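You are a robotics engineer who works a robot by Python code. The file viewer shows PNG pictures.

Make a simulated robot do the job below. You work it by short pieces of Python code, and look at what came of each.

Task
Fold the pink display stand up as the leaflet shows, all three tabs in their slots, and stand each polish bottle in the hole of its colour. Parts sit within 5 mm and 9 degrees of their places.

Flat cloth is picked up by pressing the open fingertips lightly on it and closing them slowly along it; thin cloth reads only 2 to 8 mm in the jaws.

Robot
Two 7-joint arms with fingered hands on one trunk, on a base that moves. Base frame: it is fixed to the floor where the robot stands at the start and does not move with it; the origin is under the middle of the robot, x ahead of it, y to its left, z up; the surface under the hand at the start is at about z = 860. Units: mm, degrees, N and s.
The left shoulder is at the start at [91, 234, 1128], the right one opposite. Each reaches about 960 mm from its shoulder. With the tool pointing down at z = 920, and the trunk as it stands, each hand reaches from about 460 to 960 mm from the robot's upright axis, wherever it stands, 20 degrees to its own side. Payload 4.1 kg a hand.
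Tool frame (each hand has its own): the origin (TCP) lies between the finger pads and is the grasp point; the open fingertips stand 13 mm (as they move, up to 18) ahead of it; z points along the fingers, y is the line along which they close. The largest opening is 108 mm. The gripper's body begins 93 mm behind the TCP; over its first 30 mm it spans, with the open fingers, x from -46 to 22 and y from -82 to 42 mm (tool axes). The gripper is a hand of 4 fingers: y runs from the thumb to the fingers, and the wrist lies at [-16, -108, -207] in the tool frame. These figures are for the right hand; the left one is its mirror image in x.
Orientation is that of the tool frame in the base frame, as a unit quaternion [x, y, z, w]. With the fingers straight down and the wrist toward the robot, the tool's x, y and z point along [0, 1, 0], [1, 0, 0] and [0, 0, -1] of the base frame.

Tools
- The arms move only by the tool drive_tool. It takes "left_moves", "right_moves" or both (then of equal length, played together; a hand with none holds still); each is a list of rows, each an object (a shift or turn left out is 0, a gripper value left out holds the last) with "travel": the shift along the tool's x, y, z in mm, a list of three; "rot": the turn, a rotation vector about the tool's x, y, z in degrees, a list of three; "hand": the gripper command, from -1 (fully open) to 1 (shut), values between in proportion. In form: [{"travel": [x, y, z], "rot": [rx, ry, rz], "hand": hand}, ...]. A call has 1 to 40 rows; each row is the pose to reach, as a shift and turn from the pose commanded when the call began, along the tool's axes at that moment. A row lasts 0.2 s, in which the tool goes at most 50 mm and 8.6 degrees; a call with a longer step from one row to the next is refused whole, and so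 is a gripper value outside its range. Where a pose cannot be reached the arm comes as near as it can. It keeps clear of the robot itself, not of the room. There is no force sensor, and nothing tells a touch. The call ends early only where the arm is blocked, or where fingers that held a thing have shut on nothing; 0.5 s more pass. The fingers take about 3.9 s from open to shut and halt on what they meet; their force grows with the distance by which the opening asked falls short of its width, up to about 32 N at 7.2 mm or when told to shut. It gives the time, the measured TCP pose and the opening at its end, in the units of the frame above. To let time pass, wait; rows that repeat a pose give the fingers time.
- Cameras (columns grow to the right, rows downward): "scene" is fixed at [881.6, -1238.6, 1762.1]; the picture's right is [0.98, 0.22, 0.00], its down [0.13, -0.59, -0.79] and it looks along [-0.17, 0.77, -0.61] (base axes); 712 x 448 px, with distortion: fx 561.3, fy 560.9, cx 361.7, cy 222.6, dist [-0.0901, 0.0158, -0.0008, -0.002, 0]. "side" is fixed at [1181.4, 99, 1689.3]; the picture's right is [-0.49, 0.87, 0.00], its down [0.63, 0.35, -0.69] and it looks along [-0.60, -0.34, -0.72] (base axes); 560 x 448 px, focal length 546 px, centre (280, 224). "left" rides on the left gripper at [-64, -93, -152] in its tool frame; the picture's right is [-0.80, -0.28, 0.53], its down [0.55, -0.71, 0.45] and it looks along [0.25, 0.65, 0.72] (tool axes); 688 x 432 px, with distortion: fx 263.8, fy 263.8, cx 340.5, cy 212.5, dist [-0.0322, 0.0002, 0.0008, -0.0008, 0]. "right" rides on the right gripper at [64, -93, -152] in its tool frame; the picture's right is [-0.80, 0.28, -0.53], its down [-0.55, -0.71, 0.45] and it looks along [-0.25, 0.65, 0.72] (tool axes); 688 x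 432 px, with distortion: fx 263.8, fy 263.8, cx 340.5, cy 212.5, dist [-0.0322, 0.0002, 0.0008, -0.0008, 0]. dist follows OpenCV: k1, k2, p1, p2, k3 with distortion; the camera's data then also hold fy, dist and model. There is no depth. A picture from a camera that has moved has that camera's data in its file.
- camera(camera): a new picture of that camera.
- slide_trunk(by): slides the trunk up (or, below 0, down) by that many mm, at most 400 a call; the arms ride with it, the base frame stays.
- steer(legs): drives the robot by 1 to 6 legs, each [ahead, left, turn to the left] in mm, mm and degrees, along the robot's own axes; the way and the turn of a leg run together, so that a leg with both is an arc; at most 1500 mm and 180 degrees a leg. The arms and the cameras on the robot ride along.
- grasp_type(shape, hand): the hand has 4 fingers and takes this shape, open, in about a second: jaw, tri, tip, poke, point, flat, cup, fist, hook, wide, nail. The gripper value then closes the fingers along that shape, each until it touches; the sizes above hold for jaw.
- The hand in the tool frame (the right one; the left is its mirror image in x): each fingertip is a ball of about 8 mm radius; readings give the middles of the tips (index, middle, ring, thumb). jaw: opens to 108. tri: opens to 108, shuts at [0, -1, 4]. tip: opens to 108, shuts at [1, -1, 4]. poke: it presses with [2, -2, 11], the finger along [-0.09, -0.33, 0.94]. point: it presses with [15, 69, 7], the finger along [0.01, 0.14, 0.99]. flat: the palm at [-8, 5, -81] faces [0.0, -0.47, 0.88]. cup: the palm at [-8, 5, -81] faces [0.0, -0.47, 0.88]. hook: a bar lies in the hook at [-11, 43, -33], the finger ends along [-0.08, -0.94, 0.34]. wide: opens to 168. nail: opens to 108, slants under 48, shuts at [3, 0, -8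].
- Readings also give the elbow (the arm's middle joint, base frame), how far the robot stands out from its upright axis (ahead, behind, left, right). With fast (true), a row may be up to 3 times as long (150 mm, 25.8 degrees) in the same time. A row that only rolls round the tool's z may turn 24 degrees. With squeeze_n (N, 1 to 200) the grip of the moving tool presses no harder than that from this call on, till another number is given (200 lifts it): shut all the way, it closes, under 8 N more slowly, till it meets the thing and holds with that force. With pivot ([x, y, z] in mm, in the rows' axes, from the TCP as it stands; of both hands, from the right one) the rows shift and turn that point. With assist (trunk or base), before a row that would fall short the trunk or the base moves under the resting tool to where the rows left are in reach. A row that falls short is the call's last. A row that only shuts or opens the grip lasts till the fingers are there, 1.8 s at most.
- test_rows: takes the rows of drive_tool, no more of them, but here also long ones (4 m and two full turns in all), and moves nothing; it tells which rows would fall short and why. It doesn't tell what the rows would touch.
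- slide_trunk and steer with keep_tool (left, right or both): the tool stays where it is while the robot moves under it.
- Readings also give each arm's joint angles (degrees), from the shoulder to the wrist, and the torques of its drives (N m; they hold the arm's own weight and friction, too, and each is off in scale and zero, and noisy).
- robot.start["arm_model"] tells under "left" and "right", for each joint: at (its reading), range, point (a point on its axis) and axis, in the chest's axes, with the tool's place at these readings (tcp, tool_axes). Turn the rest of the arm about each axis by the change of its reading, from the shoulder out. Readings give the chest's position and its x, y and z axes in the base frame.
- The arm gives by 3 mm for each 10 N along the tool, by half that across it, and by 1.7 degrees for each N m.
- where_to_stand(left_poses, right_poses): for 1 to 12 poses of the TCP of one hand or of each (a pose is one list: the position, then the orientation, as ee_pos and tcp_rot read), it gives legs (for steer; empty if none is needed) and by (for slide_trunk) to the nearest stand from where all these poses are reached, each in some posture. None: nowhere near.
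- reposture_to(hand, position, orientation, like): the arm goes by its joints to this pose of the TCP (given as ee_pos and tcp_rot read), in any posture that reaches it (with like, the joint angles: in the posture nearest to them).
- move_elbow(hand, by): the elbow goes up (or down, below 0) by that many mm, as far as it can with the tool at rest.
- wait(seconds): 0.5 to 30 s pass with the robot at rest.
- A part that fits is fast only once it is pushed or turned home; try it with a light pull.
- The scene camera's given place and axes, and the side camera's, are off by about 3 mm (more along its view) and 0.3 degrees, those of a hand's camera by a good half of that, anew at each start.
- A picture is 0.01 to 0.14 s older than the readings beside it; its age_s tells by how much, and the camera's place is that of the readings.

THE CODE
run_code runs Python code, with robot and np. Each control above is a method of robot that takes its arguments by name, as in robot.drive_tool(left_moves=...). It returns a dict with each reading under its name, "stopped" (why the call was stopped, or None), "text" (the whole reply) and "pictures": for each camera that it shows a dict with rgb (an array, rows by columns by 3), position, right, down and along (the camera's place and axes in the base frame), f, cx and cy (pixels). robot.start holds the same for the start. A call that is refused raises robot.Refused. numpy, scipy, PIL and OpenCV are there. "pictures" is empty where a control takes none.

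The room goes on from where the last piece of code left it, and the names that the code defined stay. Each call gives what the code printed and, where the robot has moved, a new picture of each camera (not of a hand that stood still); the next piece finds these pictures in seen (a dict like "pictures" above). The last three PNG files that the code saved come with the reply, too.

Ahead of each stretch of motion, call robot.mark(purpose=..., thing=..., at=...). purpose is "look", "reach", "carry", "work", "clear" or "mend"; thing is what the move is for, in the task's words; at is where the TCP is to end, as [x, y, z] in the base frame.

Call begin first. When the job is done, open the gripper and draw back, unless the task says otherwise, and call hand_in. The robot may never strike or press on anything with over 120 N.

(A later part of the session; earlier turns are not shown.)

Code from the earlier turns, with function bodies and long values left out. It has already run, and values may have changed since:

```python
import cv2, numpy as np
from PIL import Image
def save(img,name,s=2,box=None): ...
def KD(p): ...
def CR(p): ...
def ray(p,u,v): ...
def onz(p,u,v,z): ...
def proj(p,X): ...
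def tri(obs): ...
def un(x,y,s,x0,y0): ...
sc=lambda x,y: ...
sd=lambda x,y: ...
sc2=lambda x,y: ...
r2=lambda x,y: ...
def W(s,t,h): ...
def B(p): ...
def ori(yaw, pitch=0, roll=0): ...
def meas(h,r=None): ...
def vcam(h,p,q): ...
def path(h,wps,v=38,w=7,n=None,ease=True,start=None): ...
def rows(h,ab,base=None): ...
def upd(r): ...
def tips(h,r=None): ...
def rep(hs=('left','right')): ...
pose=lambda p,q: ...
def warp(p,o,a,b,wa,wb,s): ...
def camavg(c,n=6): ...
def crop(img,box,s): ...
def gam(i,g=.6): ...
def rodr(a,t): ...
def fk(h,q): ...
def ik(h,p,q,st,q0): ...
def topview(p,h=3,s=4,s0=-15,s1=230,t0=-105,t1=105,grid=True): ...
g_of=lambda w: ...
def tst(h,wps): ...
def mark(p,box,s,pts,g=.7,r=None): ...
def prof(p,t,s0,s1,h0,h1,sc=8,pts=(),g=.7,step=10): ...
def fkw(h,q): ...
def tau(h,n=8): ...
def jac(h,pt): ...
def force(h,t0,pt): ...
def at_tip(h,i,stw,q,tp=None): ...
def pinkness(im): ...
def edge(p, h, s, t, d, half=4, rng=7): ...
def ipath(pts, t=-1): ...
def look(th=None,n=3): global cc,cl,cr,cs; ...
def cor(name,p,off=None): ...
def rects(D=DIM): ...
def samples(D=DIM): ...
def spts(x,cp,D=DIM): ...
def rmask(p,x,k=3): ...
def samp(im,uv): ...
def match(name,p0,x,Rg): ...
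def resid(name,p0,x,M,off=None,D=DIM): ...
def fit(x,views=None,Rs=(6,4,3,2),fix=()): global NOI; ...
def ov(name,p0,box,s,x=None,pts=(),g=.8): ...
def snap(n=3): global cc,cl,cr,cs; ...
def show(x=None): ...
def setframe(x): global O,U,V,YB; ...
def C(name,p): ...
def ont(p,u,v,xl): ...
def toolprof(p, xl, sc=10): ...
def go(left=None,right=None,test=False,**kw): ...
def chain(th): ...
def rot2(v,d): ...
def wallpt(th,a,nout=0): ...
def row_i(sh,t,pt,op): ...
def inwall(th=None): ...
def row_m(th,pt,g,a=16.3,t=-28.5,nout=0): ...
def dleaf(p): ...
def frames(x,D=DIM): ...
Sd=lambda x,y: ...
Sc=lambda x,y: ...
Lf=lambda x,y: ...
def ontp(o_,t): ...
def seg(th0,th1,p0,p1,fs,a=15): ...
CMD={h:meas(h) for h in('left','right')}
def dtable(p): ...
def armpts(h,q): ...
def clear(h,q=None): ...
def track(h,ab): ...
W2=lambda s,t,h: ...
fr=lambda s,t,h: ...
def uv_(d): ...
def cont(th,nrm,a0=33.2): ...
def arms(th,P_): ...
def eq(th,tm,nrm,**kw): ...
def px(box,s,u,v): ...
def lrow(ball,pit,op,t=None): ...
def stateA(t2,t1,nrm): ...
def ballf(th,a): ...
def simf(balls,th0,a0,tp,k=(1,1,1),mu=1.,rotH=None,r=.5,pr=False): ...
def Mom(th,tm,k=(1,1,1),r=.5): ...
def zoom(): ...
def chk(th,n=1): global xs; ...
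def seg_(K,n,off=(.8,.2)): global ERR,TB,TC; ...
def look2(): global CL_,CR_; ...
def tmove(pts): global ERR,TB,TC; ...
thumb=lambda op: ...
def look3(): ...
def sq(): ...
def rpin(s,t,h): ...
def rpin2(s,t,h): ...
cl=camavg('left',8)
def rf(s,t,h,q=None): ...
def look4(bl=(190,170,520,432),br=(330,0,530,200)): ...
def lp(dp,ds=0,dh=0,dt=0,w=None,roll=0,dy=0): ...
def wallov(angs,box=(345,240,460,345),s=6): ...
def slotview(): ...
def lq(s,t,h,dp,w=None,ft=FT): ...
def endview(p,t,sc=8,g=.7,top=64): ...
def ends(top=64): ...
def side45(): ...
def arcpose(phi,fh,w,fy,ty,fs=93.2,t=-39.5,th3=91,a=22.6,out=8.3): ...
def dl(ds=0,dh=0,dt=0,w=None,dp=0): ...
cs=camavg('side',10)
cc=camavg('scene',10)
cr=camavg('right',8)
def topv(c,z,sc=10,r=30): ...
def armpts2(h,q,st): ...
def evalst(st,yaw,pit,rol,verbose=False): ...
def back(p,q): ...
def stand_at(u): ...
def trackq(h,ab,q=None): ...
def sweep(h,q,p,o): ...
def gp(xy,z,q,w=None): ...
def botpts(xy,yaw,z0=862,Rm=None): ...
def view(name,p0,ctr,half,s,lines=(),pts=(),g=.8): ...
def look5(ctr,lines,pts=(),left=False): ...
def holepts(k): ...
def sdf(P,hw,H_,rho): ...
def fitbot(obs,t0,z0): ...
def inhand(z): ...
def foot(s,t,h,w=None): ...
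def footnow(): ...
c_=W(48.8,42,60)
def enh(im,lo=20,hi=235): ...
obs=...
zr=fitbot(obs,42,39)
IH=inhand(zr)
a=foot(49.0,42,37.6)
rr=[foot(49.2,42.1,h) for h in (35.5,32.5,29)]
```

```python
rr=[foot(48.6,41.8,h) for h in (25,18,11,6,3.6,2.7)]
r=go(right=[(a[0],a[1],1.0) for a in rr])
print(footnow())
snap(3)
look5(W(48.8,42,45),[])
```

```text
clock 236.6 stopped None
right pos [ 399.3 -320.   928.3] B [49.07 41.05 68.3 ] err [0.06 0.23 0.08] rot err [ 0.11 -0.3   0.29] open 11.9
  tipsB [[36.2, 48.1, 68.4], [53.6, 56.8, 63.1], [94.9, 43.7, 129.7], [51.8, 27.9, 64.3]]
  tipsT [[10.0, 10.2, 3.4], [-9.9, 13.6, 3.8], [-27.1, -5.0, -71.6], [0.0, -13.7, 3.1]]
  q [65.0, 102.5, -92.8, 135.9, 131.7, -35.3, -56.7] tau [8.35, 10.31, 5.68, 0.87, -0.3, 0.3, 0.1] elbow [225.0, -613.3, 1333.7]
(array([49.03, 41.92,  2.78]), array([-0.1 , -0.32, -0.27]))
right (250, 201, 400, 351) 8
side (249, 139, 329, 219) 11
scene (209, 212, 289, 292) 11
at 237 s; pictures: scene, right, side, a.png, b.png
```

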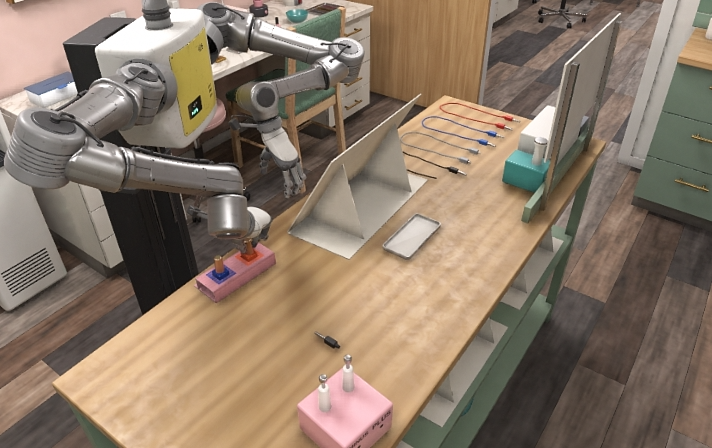

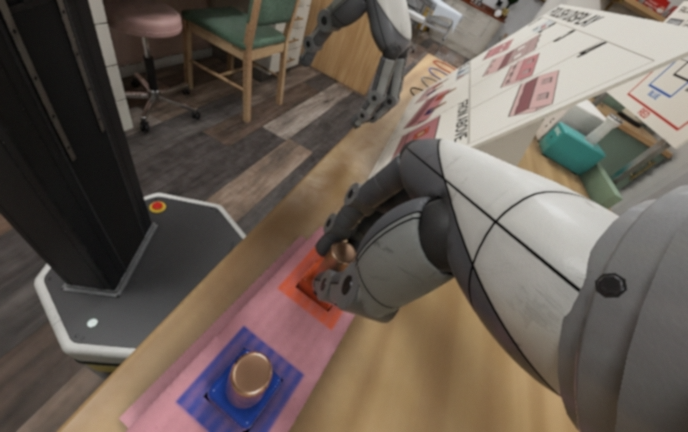

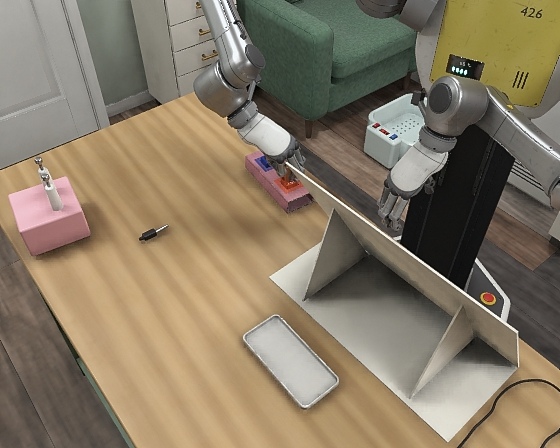

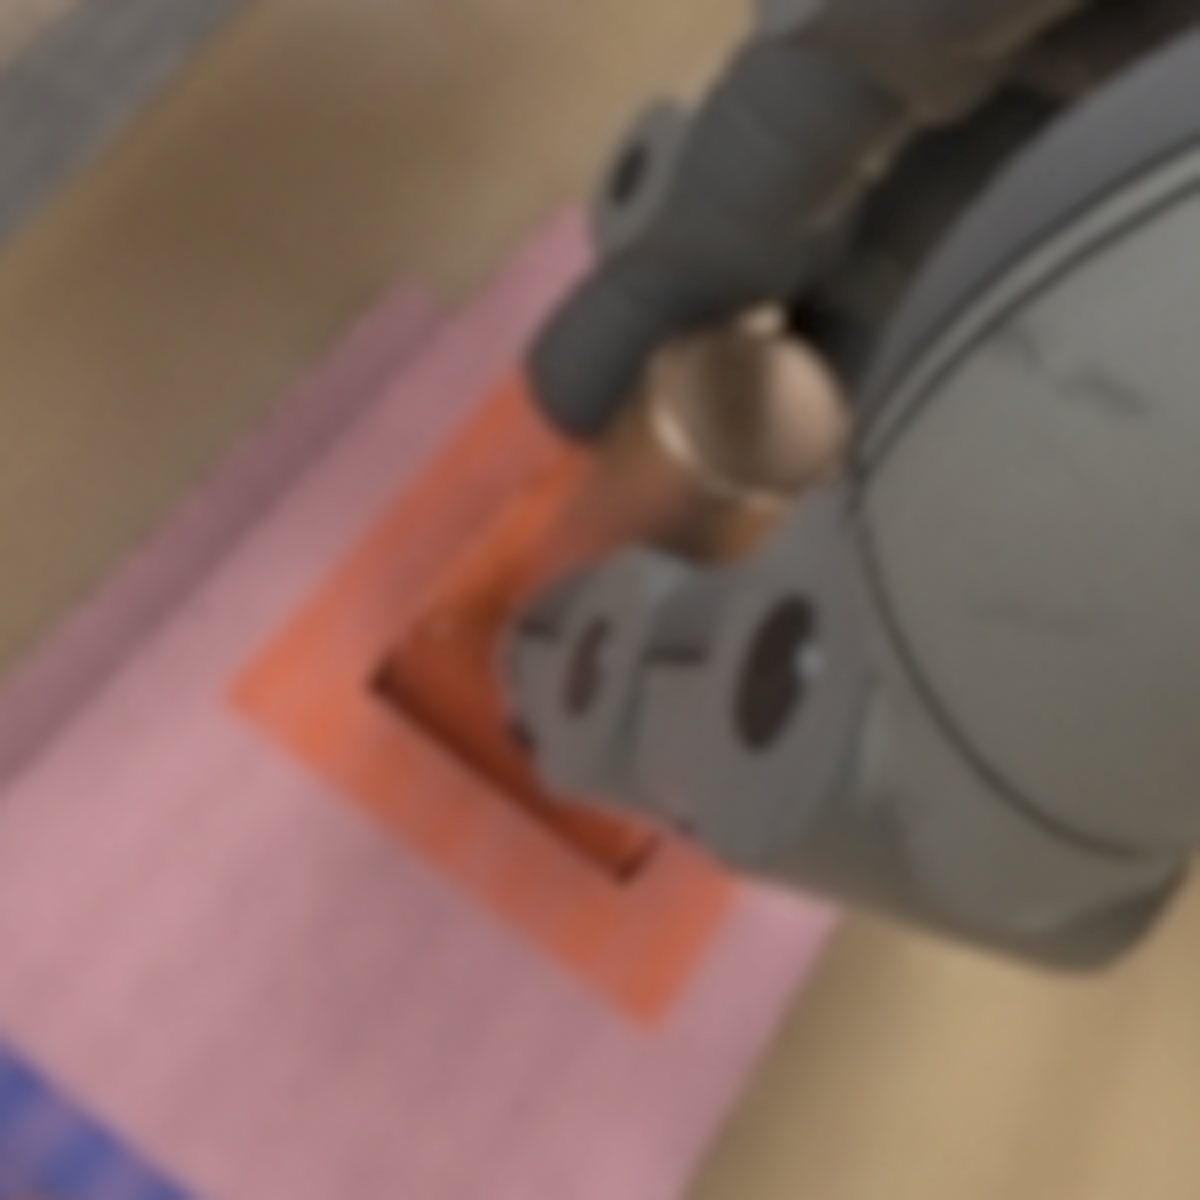

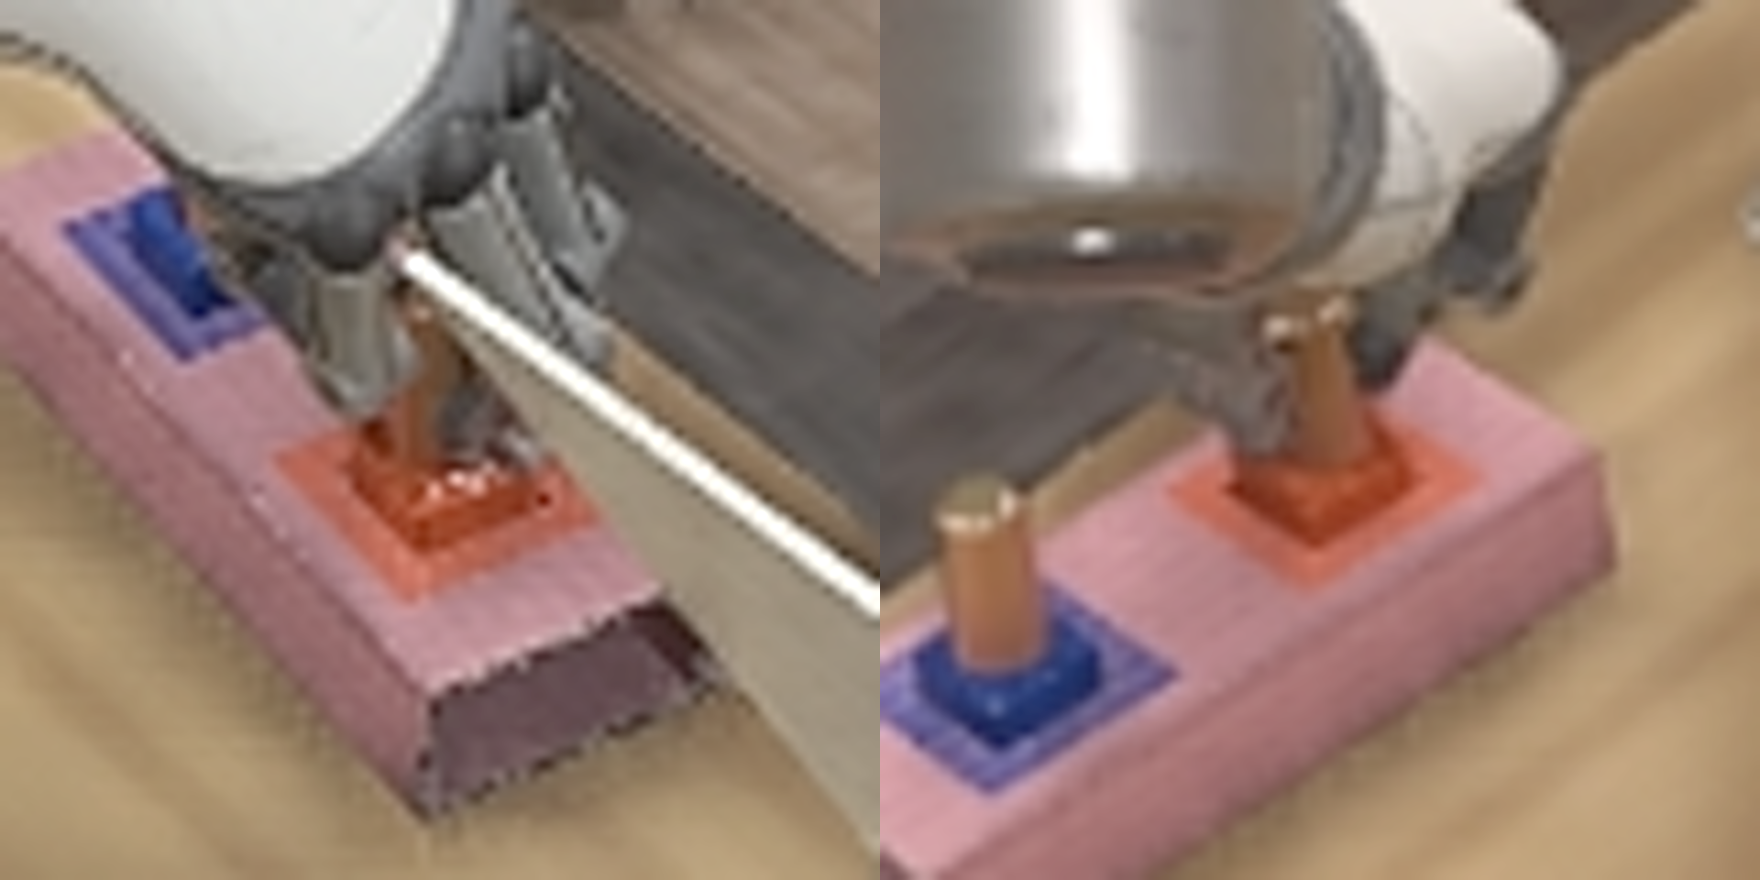

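```python
p0,q0=CMD['right']
pe=np.array([392,-385,1060.])
rr=[(p0,q0,g_of(40)),(p0+[0,0,8],q0,g_of(40)),(p0+[0,0,26],q0,g_of(44)),(p0+[0,0,52],q0,g_of(50)),(p0+[-1,-8,80],q0,g_of(56)),(p0+[-3,-26,104],q0,g_of(62)),(p0+[-5,-47,122],q0,g_of(68)),(p0+[-7,-60,130],q0,g_of(74)),(pe,q0,g_of(80))]
t_=go(right=rr,test=True)
if t_['text'].startswith('every row'):
    robot.mark(purpose='clear',thing='red polish bottle',at=list(pe))
    r=go(right=rr)
    snap(6)
    c_=W(45,0,30)
    Image.fromarray(view('right',cr,c_,95,7,g=.8)).save('a.png')
    Image.fromarray(np.hstack([view('side',cs,c_,48,9),view('scene',cc,c_,48,9)])).save('b.png')
    Image.fromarray(view('left',cl,c_,90,7,g=.8)).save('c.png')
```

```text
every row is in reach
clock 240.1 stopped None
right pos [ 391.5 -384.5 1059.9] B [ 73.19 -19.27 199.9 ] err [-0.68  0.2  -0.1 ] rot err [-0.09 -0.16  0.15] open 80.9
  tipsB [[50.9, 23.5, 201.9], [67.5, 29.2, 196.4], [116.8, -20.0, 250.0], [89.6, -63.3, 192.4]]
  tipsT [[9.3, 47.2, 4.3], [-9.1, 47.8, 5.0], [-26.9, -8.4, -60.2], [-5.0, -47.3, 2.6]]
  q [73.4, 118.7, -82.2, 131.5, 148.0, -59.8, -60.7] tau [6.4, 7.85, 7.34, -1.43, 0.11, 0.0, 0.27] elbow [127.0, -608.8, 1380.9]
right (188, 209, 378, 399) 7
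side (232, 125, 328, 221) 9
scene (187, 217, 283, 313) 9
left (464, 0, 644, 180) 7
at 240 s; pictures: scene, right, side, a.png, b.png, c.png
```

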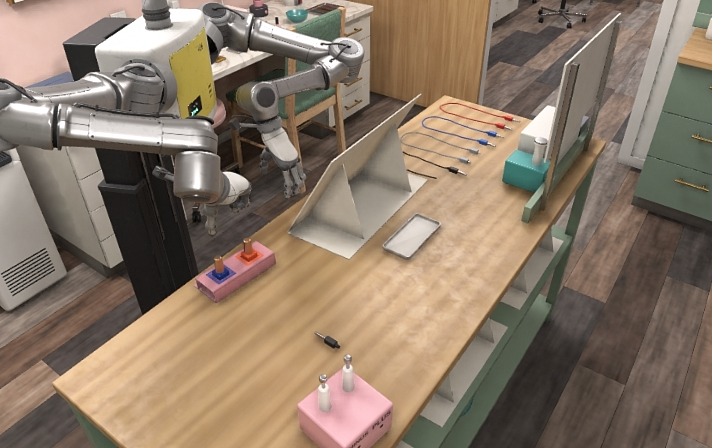

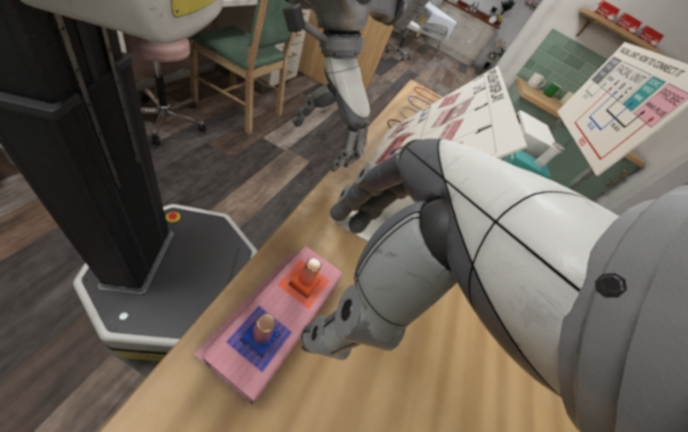

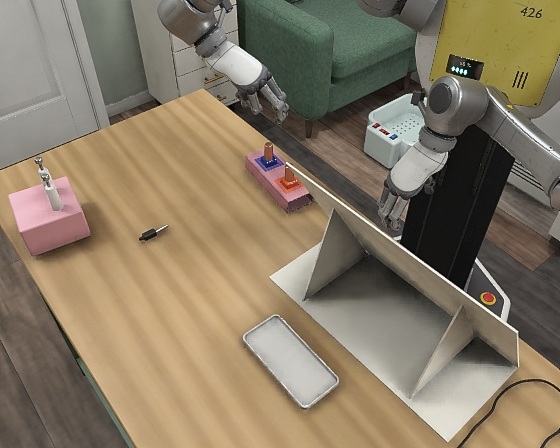

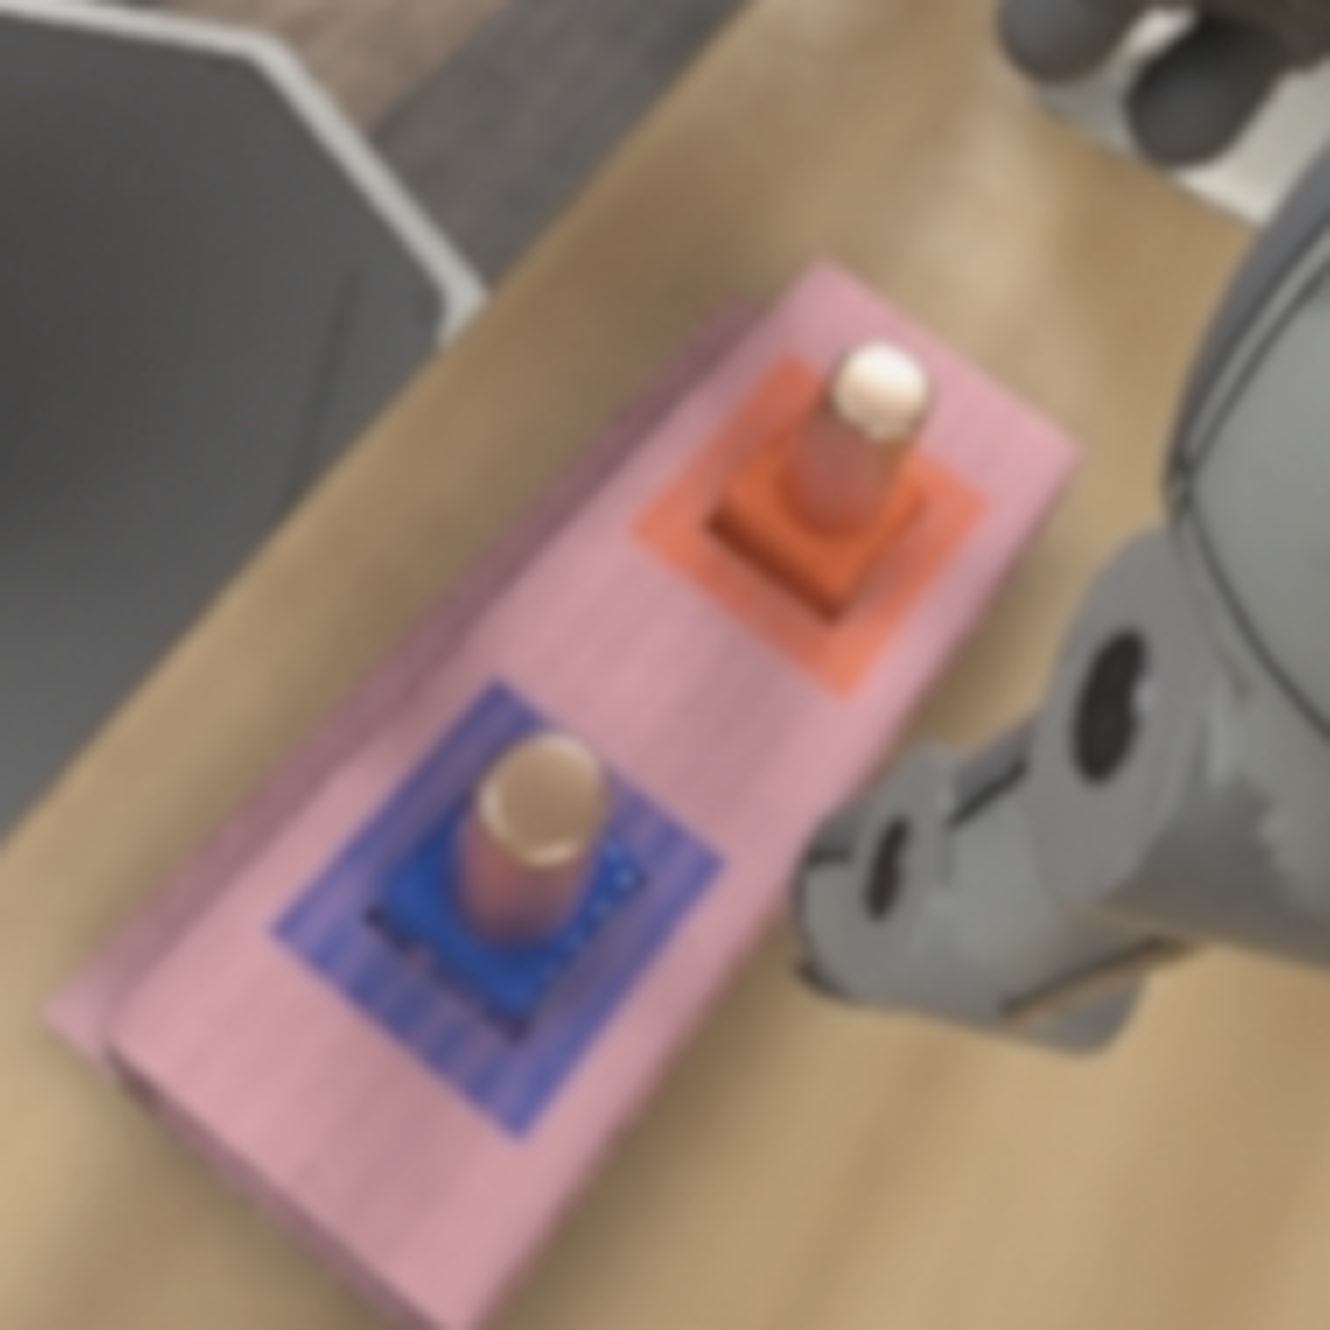

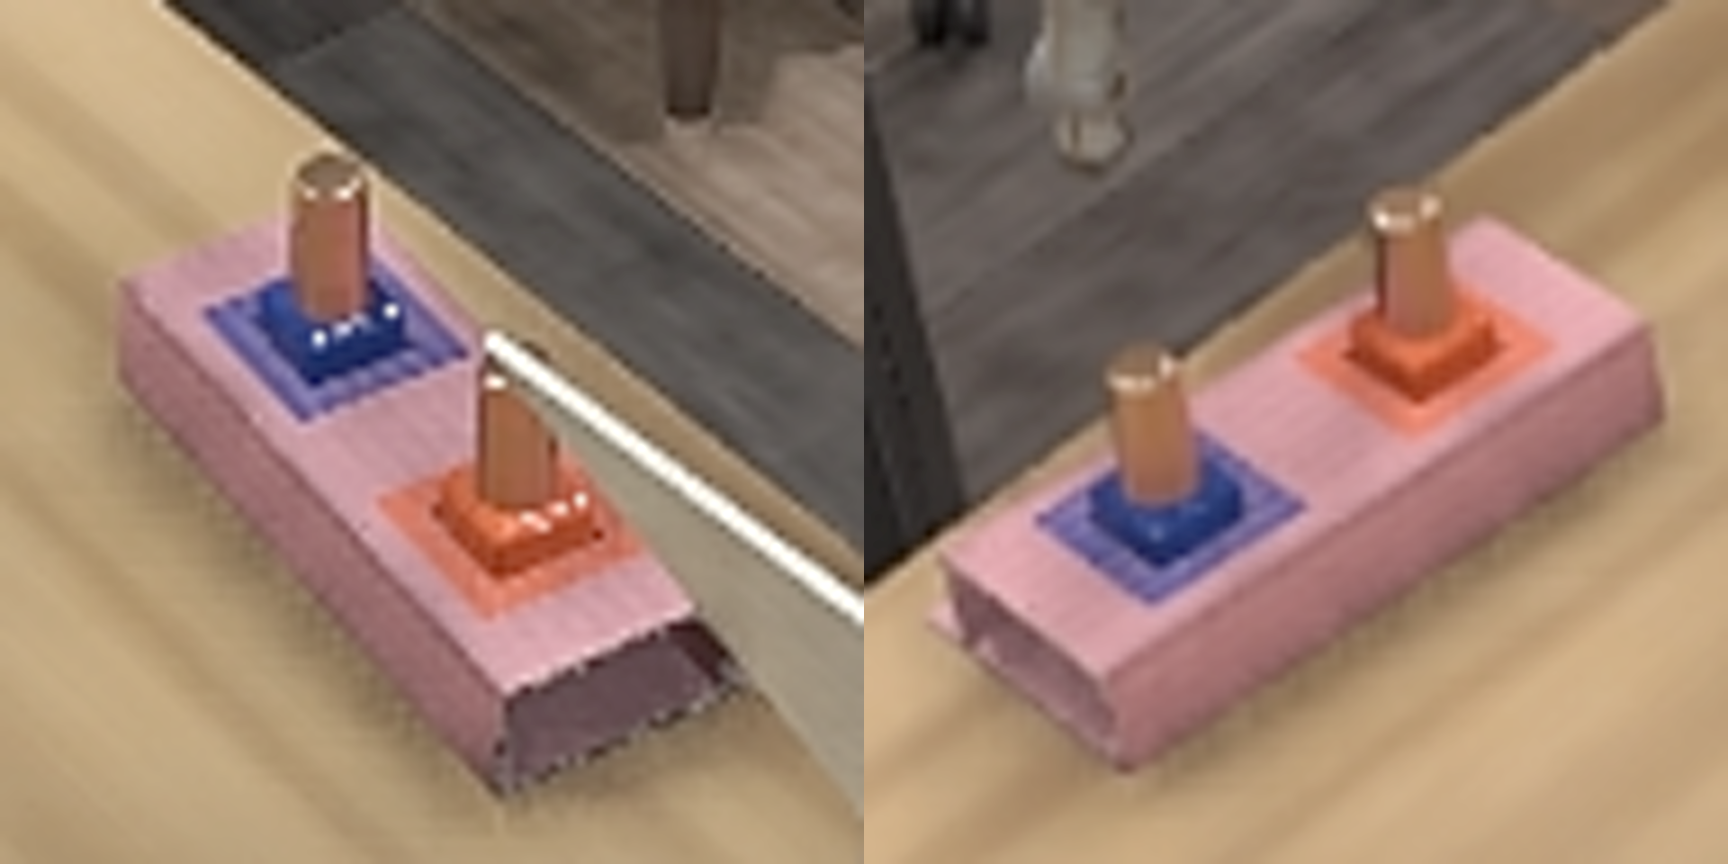

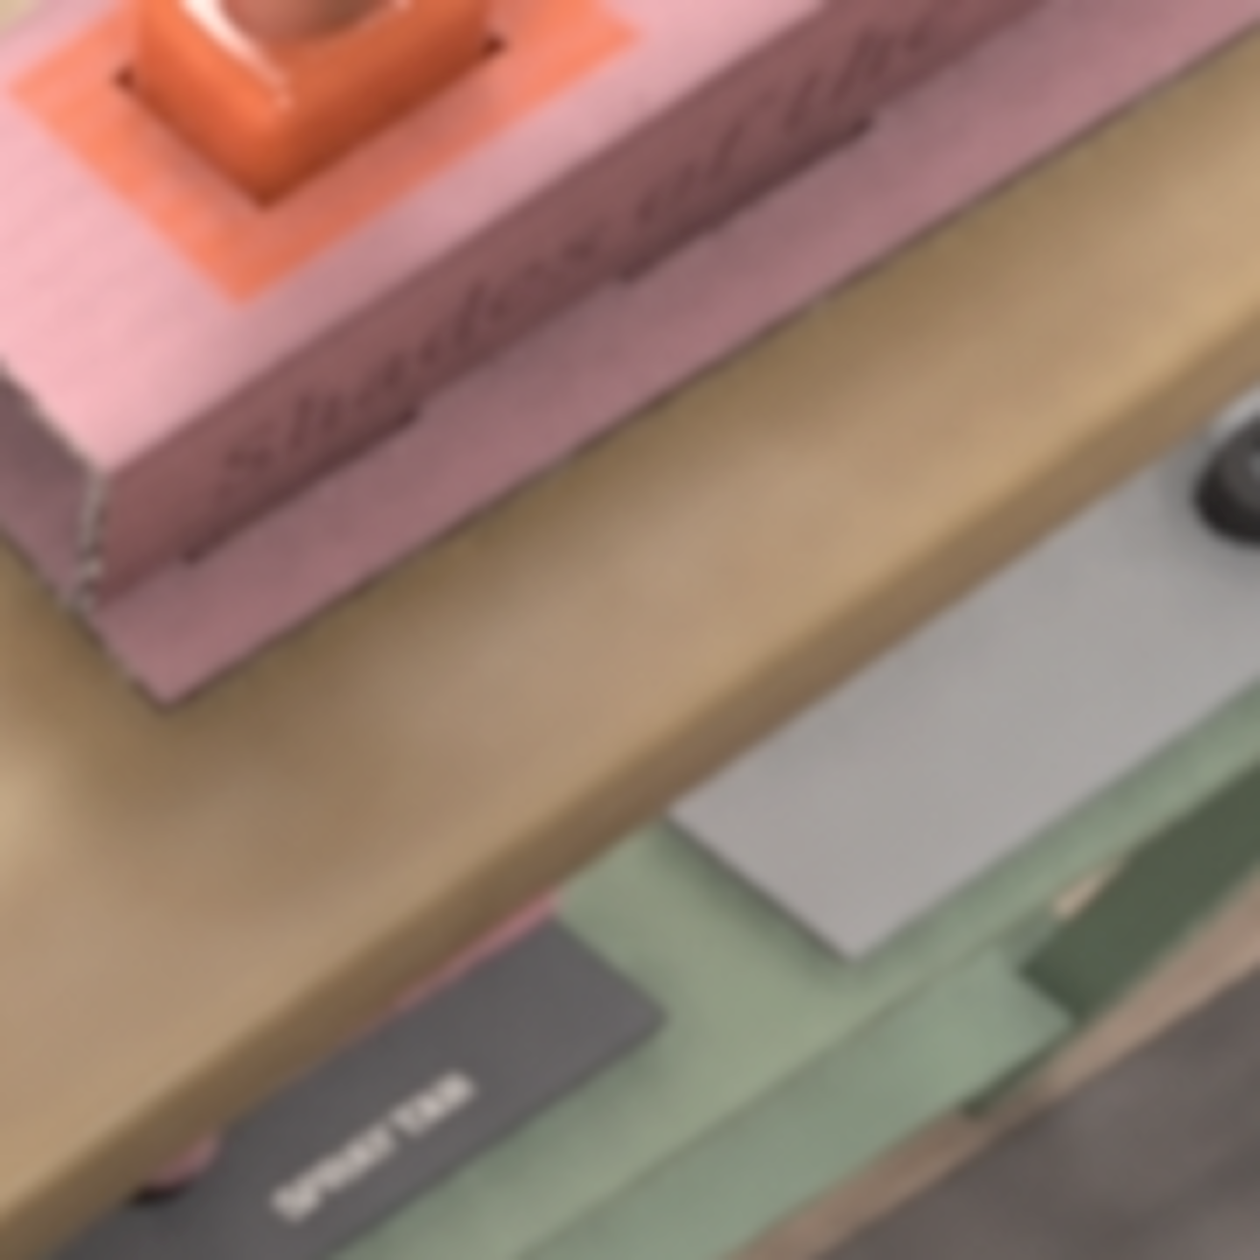

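```python
import time
def tri2(L):
    A=np.zeros((3,3));b=np.zeros(3)
    for p,box,s,u in L:
        o,d=ray(p,*px(box,s,*u));d=d/np.linalg.norm(d);M=np.eye(3)-np.outer(d,d);A+=M;b+=M@o
    return B(np.linalg.solve(A,b))
Rr=(C('right',cr),(188,209,378,399),7);Sd=(C('side',cs),(232,125,328,221),9);Sc=(C('scene',cc),(187,217,283,313),9)
print('blue cap',tri2([Rr+((543,797),),Sd+((330,178),),Sc+((1142-864,366),)]))
print('red cap',tri2([Rr+((880,388),),Sd+((515,366),),Sc+((1405-864,207),)]))
c0,l0,s0=cc,cl,cs
time.sleep(3)
snap(6)
for n,a_,b_,bx in(('scene',c0,cc,(187,217,283,313)),('left',l0,cl,(440,0,688,120)),('side',s0,cs,(232,125,328,221))):
    d=np.abs(a_['rgb'].astype(int)-b_['rgb'])[bx[1]:bx[3],bx[0]:bx[2]];print(n,d.mean().round(2),d.max())
st=robot.start['pictures']
Image.fromarray(np.vstack([np.hstack([st['scene']['rgb'],st['side']['rgb']]),np.hstack([cc['rgb'],cs['rgb']])])).save('a.png')
Image.fromarray(cl['rgb'][0:130,420:688]).resize((1608,780),Image.BICUBIC).save('b.png')
```

```text
blue cap [ 48.49 -43.35  83.44]
red cap [48.13 40.73 83.22]
scene 0.36 2
left 2.98 7
side 0.35 2
at 240 s; pictures: a.png, b.png
```

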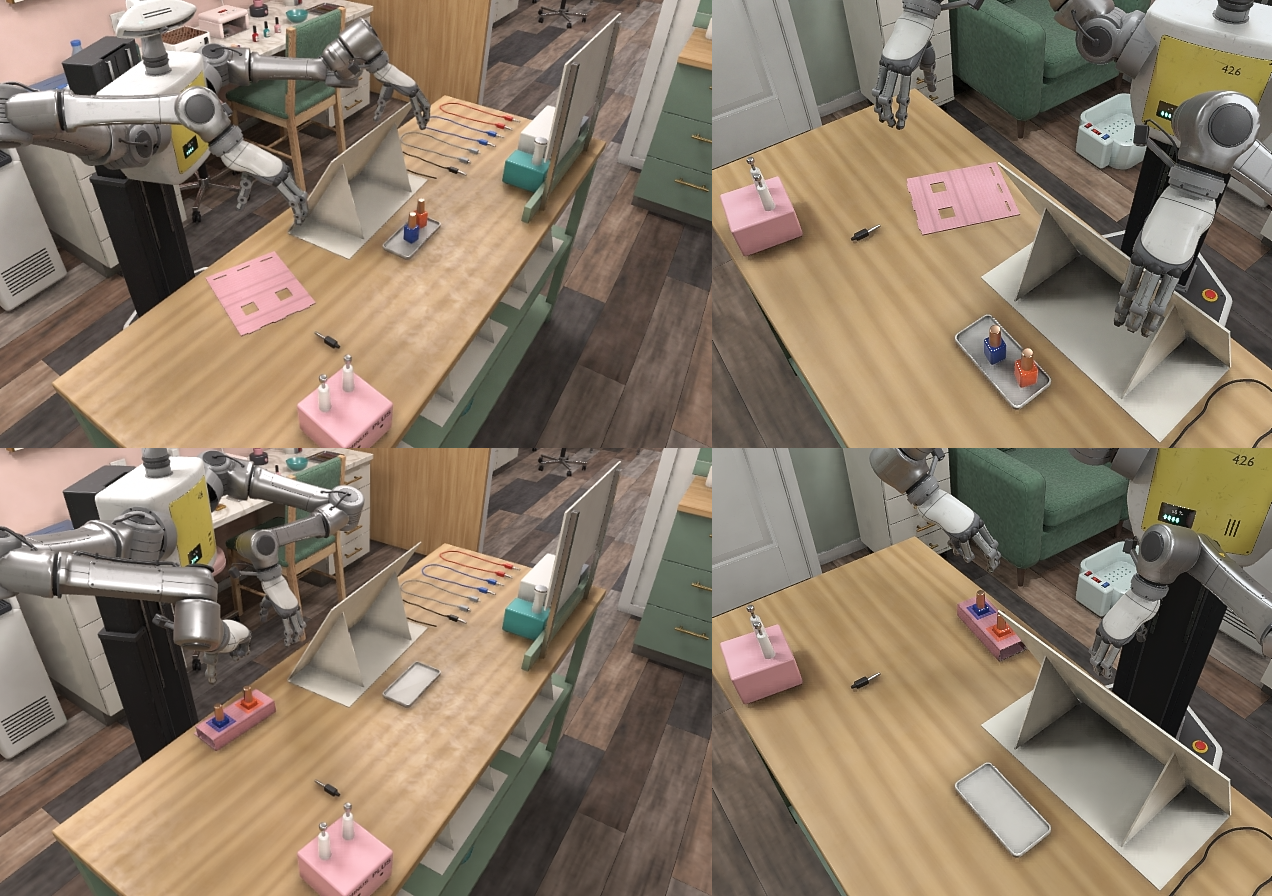

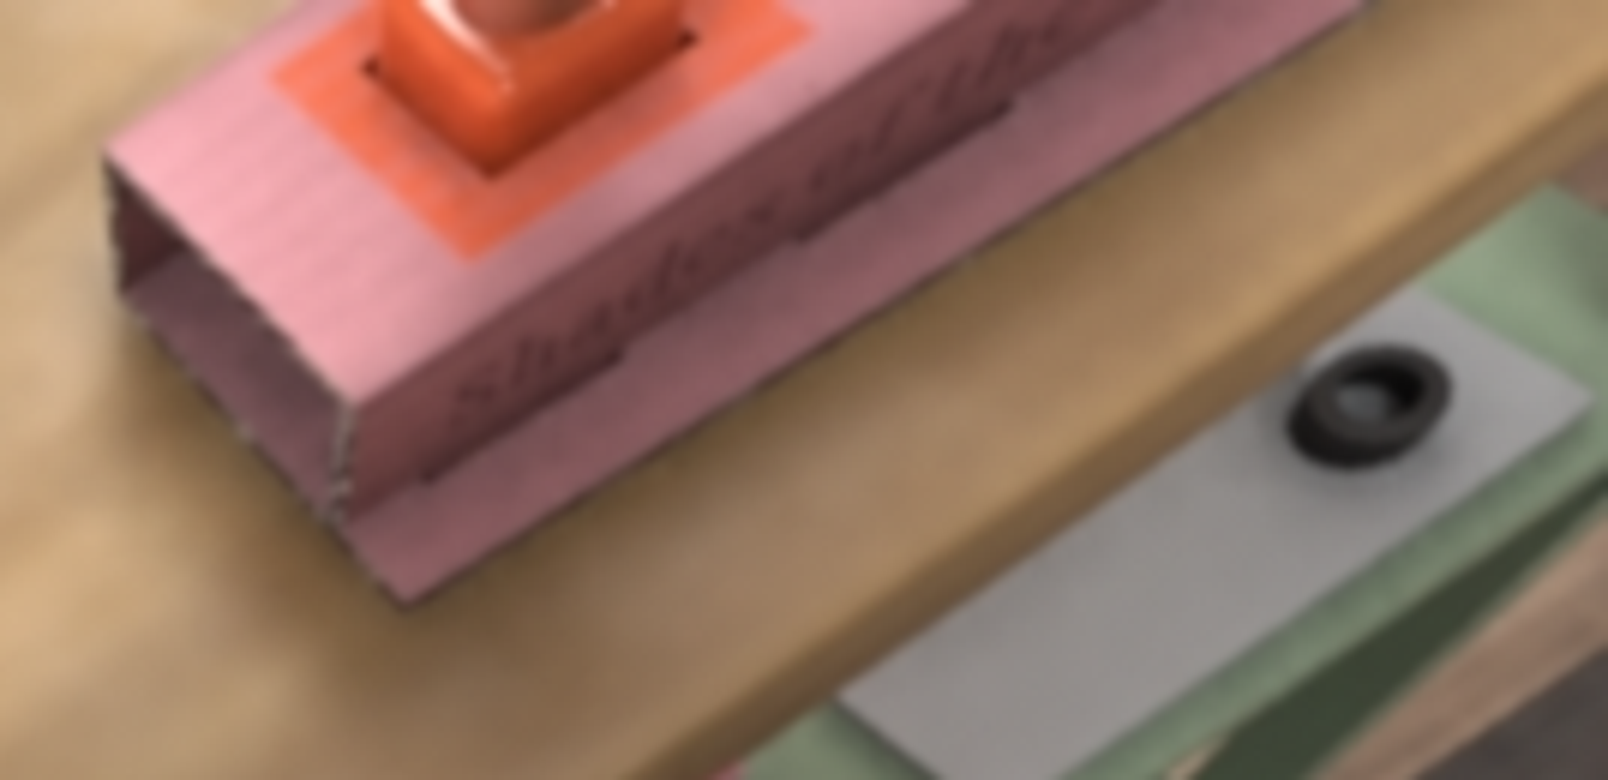

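Request:
hand_in()

```text
Handed in.
```

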